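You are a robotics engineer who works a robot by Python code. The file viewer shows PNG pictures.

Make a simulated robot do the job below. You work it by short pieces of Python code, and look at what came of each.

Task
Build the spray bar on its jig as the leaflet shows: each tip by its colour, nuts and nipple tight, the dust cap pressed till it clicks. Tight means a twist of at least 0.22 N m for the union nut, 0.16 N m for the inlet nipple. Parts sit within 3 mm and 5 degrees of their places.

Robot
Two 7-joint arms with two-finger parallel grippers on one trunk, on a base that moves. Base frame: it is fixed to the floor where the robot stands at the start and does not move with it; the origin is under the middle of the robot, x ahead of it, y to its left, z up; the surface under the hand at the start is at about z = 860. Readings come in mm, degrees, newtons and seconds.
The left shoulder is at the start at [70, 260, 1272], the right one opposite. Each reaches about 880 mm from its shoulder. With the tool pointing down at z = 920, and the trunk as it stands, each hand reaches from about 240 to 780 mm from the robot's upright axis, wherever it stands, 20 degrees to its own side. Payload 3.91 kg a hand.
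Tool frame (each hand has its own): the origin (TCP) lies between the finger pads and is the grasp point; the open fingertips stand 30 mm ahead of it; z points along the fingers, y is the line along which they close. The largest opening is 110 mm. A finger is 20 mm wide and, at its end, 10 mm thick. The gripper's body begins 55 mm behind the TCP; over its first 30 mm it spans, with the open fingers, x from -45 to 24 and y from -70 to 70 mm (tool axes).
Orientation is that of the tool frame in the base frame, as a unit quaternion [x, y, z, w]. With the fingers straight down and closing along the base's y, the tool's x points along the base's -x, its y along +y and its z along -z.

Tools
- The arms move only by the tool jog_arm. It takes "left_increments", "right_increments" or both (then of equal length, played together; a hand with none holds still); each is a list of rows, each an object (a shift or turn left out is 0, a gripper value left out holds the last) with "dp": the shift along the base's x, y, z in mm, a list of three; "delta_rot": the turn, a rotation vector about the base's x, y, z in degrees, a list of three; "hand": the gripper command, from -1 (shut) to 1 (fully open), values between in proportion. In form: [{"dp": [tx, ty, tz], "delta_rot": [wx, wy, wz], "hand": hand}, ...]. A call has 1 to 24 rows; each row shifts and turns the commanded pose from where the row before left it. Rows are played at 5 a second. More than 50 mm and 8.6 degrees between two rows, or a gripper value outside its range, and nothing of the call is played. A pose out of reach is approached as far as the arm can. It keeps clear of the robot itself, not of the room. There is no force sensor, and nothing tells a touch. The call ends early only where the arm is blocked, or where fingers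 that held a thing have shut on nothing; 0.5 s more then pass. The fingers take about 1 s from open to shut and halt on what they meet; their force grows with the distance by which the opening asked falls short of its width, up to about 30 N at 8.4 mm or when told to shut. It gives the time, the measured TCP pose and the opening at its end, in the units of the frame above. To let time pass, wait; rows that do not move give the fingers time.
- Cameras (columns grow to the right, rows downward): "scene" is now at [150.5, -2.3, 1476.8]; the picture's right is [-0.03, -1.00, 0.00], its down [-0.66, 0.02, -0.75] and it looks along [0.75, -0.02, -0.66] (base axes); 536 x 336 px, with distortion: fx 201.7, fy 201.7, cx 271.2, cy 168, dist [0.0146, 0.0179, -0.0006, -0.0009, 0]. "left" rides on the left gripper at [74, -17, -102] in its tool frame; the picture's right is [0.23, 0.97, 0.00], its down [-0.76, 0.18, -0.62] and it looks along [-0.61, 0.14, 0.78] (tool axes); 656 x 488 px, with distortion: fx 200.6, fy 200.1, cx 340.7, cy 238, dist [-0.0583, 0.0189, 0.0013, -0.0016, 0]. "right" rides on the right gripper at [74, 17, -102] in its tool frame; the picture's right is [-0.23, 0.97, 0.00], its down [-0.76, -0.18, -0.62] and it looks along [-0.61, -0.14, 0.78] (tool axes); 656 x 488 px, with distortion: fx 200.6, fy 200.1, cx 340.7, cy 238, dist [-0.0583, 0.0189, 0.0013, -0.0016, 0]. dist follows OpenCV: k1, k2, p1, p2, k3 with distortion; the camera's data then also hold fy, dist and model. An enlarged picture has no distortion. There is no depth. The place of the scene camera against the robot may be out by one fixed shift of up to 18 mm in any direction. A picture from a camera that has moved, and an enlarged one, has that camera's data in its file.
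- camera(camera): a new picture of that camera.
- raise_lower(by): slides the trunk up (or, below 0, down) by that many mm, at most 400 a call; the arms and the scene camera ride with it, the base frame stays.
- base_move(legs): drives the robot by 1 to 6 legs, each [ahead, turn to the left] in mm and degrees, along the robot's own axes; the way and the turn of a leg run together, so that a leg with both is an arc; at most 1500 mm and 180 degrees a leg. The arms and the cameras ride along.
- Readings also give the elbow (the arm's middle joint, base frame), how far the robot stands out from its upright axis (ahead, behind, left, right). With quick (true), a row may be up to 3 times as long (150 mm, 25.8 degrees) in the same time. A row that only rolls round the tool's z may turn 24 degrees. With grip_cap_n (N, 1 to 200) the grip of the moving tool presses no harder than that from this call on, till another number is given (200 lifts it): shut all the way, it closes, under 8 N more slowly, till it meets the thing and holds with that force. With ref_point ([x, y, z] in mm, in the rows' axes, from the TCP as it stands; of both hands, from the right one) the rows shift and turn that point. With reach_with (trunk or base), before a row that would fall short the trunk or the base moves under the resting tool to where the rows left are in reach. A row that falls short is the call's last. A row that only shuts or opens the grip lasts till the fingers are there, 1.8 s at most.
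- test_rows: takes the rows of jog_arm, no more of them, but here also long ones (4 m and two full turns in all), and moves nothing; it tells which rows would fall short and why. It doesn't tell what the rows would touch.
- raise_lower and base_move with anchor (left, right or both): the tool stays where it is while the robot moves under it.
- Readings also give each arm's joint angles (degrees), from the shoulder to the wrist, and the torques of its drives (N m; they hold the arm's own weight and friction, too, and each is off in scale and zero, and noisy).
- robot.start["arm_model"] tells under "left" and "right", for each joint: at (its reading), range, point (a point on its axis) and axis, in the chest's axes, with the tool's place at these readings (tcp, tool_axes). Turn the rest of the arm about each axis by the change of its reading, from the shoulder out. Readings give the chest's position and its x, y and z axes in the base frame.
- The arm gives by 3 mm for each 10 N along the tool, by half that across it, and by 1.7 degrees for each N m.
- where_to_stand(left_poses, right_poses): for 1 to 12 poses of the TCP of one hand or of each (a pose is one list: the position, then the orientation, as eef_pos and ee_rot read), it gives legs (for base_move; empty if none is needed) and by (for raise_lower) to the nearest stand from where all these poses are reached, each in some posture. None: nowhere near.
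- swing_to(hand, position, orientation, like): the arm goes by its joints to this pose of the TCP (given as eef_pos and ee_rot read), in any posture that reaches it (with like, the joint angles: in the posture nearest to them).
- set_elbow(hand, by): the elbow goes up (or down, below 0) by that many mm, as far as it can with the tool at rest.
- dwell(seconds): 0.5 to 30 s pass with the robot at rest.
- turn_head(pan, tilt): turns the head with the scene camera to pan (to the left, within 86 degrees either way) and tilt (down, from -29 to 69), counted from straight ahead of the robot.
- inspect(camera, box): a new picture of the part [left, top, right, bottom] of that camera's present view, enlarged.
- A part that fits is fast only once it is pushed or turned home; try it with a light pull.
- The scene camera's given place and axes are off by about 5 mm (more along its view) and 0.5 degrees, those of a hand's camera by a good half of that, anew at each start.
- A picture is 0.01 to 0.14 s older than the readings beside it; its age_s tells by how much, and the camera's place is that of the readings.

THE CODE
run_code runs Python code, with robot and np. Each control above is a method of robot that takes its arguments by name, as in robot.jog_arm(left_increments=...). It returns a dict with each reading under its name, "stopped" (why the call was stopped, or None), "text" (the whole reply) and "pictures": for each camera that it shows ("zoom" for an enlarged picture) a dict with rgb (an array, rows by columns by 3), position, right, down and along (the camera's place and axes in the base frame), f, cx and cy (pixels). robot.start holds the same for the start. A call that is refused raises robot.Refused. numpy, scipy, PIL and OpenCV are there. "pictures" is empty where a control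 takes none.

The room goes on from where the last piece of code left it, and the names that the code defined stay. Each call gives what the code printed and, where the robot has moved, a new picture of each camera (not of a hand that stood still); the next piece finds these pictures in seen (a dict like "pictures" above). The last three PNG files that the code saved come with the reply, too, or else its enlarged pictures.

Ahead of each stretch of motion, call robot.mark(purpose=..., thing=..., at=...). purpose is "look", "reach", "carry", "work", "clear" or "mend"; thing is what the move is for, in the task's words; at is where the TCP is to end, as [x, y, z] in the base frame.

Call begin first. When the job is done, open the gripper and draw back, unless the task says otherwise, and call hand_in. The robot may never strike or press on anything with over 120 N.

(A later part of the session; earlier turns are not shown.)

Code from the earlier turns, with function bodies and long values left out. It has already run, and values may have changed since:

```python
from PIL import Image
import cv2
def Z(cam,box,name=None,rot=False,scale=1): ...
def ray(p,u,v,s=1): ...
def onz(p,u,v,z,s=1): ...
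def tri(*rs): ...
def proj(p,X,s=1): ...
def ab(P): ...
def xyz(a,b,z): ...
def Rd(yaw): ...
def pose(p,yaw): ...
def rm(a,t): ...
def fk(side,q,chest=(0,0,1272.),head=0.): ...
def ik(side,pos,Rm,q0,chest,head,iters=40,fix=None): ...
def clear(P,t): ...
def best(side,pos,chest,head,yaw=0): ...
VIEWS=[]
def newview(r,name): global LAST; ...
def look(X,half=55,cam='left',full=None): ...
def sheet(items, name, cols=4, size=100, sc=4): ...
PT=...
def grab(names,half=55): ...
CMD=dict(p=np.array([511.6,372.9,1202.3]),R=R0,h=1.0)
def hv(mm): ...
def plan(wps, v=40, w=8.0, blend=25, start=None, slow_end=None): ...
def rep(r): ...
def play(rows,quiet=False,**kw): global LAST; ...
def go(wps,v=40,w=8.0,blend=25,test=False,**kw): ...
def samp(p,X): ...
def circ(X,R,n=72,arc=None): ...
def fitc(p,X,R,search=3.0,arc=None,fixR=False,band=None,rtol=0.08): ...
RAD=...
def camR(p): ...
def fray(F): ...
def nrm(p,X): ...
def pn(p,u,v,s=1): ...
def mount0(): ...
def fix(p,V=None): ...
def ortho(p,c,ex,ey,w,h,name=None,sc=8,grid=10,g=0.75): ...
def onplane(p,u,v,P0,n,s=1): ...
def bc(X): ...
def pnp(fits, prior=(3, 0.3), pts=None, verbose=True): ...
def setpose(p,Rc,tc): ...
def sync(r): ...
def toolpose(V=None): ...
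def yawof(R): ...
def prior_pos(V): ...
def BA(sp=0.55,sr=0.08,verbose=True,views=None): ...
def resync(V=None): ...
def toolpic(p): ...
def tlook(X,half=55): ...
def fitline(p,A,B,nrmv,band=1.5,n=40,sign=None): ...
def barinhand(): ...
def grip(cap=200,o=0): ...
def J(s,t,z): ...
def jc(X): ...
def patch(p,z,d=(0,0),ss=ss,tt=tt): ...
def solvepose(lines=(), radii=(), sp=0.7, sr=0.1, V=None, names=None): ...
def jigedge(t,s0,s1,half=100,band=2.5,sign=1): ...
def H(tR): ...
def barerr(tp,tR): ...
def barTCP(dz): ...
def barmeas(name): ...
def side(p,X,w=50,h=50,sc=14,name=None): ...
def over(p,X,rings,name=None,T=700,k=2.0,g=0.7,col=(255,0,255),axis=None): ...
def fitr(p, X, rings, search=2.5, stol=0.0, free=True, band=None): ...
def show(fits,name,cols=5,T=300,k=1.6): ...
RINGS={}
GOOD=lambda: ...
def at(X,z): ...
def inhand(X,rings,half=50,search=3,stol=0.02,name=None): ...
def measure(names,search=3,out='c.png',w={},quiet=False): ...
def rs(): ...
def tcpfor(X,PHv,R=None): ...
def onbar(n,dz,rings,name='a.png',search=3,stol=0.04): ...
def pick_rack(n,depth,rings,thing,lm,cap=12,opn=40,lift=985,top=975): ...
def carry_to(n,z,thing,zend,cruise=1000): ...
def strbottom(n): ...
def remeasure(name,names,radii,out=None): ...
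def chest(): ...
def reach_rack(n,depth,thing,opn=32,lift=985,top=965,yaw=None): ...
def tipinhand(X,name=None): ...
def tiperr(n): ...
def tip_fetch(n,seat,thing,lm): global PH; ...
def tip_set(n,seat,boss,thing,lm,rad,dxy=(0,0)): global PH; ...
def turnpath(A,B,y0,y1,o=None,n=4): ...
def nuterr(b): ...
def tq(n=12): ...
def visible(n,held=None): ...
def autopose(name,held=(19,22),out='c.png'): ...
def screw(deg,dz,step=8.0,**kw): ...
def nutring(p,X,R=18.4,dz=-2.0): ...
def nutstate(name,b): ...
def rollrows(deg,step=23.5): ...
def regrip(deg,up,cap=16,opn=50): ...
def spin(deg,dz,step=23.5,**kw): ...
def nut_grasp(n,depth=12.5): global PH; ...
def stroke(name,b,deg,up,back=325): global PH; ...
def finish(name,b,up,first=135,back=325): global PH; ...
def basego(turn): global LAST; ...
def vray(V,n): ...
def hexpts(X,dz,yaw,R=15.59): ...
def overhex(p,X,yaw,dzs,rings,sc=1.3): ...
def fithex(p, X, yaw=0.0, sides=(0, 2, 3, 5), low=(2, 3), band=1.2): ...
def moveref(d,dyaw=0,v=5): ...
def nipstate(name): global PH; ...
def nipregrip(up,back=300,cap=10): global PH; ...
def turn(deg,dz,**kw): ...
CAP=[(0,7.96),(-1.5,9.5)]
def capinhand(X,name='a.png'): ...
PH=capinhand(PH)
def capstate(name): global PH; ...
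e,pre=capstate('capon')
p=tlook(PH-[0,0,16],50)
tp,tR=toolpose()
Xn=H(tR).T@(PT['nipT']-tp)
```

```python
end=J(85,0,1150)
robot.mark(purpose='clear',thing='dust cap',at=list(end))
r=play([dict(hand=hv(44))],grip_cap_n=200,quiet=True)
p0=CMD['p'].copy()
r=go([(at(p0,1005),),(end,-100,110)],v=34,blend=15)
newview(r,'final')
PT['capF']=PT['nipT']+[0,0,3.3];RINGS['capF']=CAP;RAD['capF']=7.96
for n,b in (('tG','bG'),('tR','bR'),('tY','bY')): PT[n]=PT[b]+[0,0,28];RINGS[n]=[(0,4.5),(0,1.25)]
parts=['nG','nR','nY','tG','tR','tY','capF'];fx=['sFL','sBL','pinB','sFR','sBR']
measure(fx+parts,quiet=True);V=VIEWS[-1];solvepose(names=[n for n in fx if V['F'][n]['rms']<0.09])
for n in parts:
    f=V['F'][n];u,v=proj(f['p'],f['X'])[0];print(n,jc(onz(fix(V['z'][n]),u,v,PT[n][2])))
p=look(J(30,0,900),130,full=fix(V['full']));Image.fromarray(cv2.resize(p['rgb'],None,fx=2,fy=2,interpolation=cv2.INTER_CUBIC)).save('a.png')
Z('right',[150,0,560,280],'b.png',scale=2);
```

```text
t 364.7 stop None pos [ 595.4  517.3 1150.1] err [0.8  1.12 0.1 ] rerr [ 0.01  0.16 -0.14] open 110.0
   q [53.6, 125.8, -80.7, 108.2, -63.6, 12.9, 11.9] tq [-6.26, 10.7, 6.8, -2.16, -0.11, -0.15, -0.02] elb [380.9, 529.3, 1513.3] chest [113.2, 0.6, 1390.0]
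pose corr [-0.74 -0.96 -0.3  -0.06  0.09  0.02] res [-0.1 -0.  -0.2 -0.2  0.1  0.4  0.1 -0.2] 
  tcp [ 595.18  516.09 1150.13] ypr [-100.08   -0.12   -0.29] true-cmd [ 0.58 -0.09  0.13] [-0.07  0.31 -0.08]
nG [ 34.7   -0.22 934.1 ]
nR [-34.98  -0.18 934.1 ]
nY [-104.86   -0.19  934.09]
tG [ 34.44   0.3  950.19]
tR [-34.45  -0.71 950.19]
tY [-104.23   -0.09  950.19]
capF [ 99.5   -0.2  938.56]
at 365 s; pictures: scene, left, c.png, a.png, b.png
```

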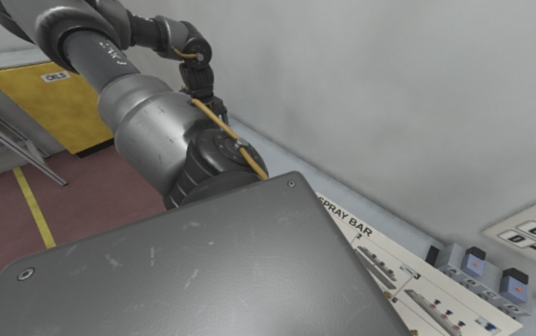

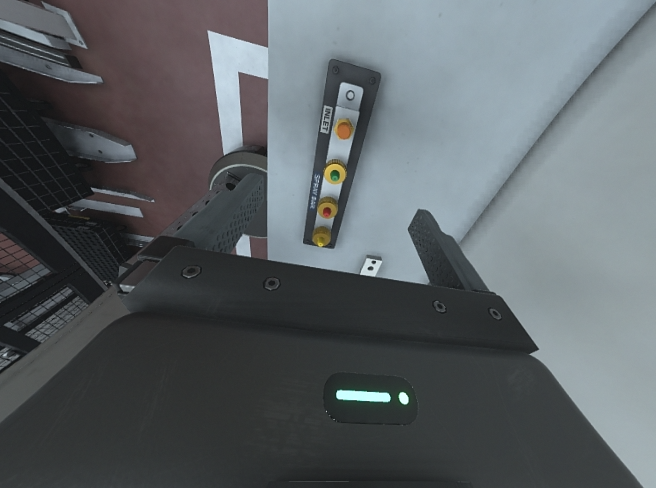

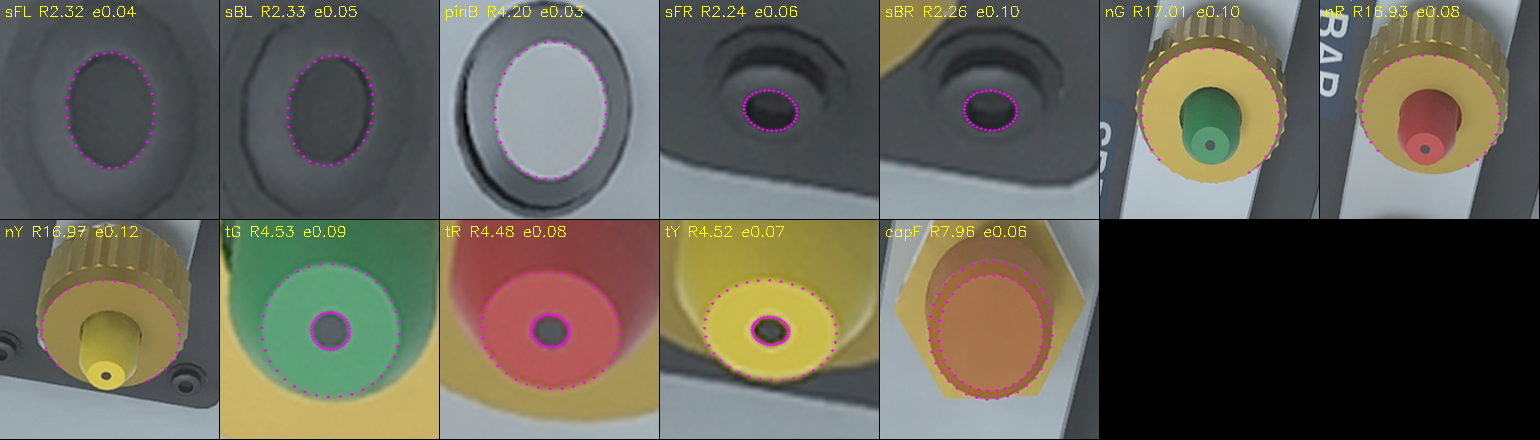

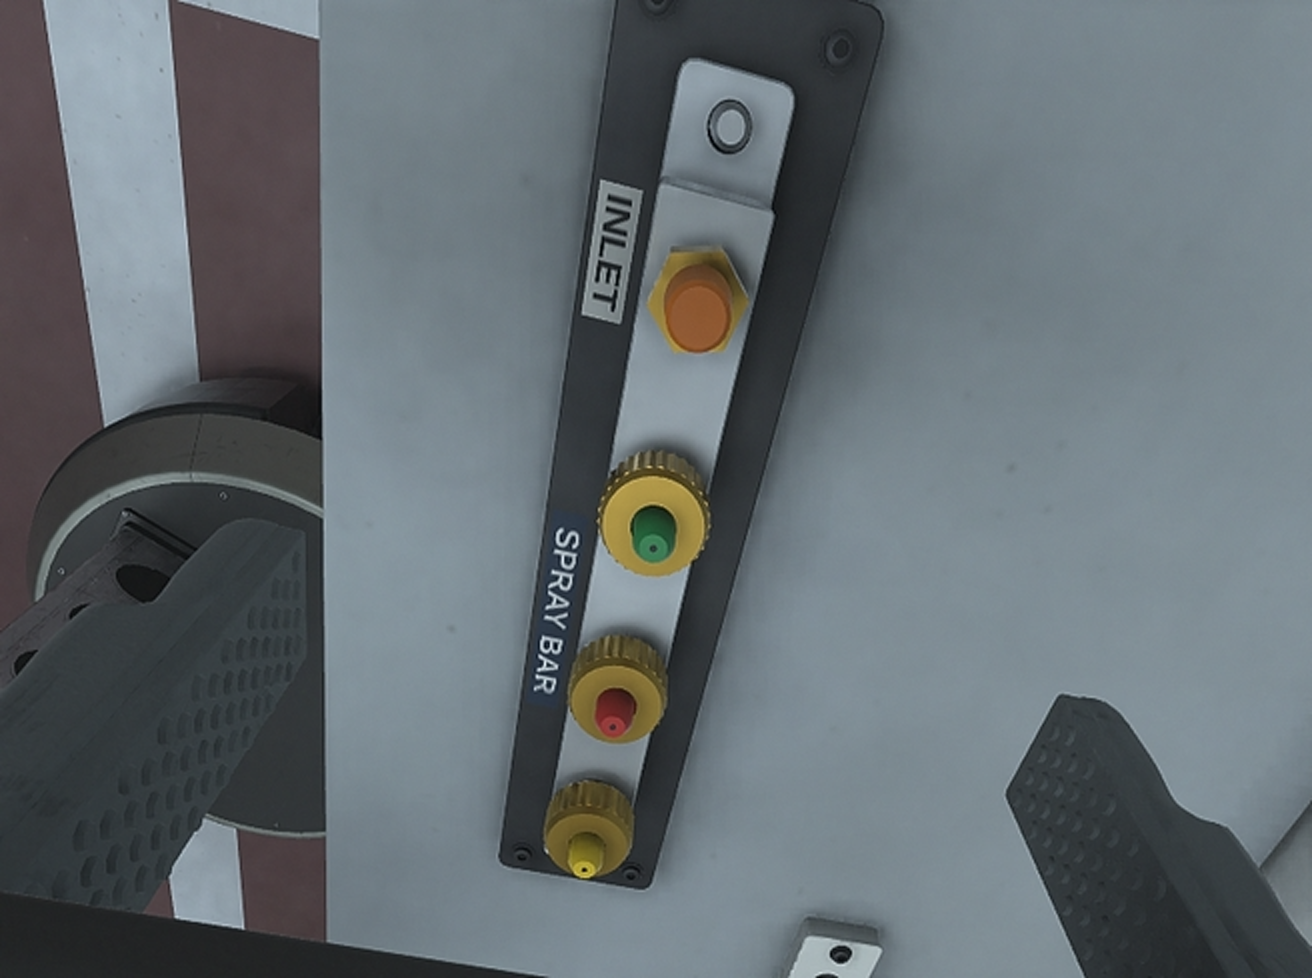

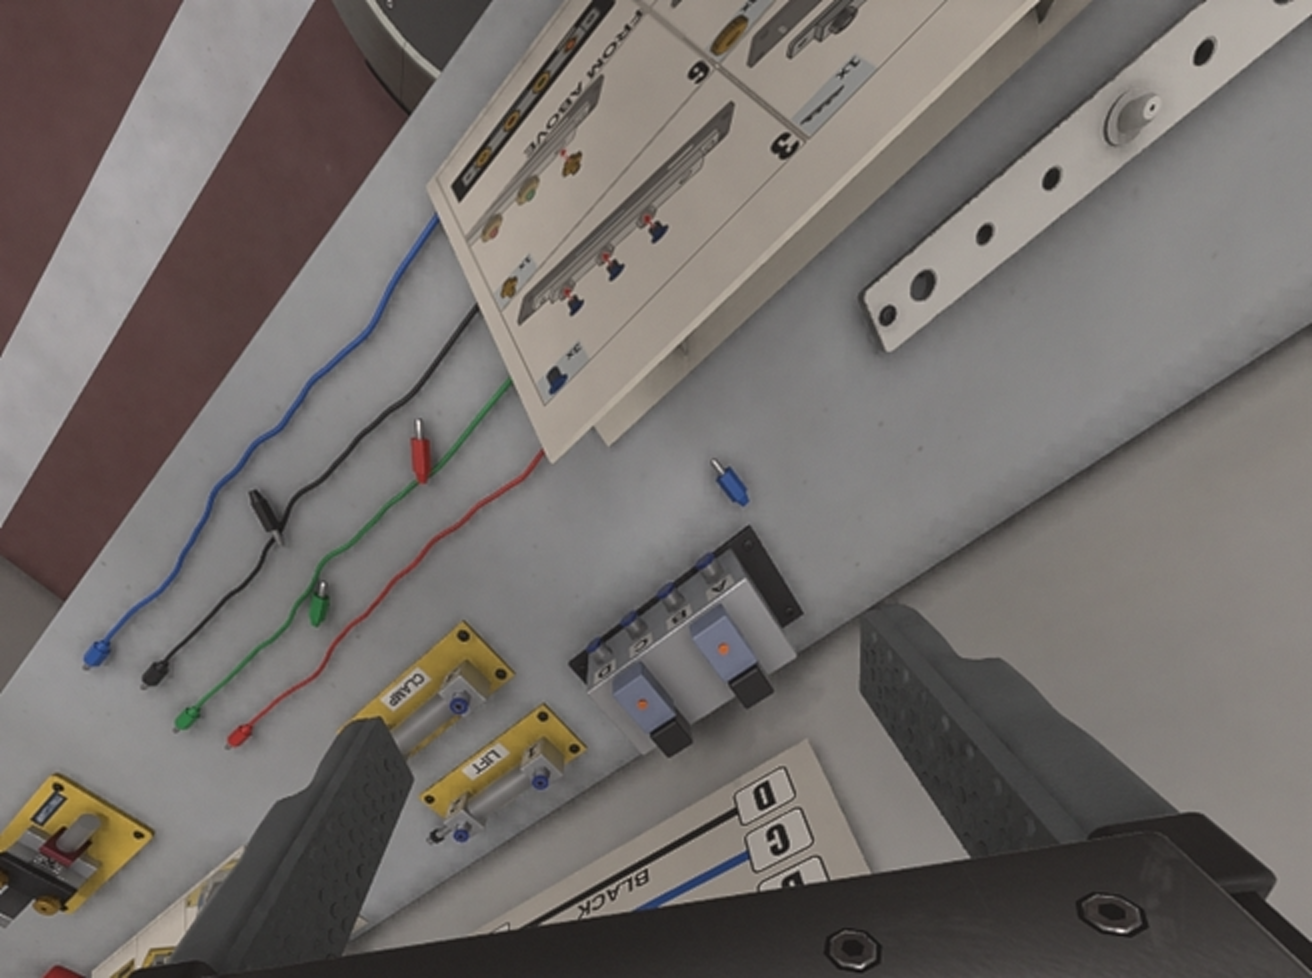

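Request:
hand_in()

```text
Handed in.
```

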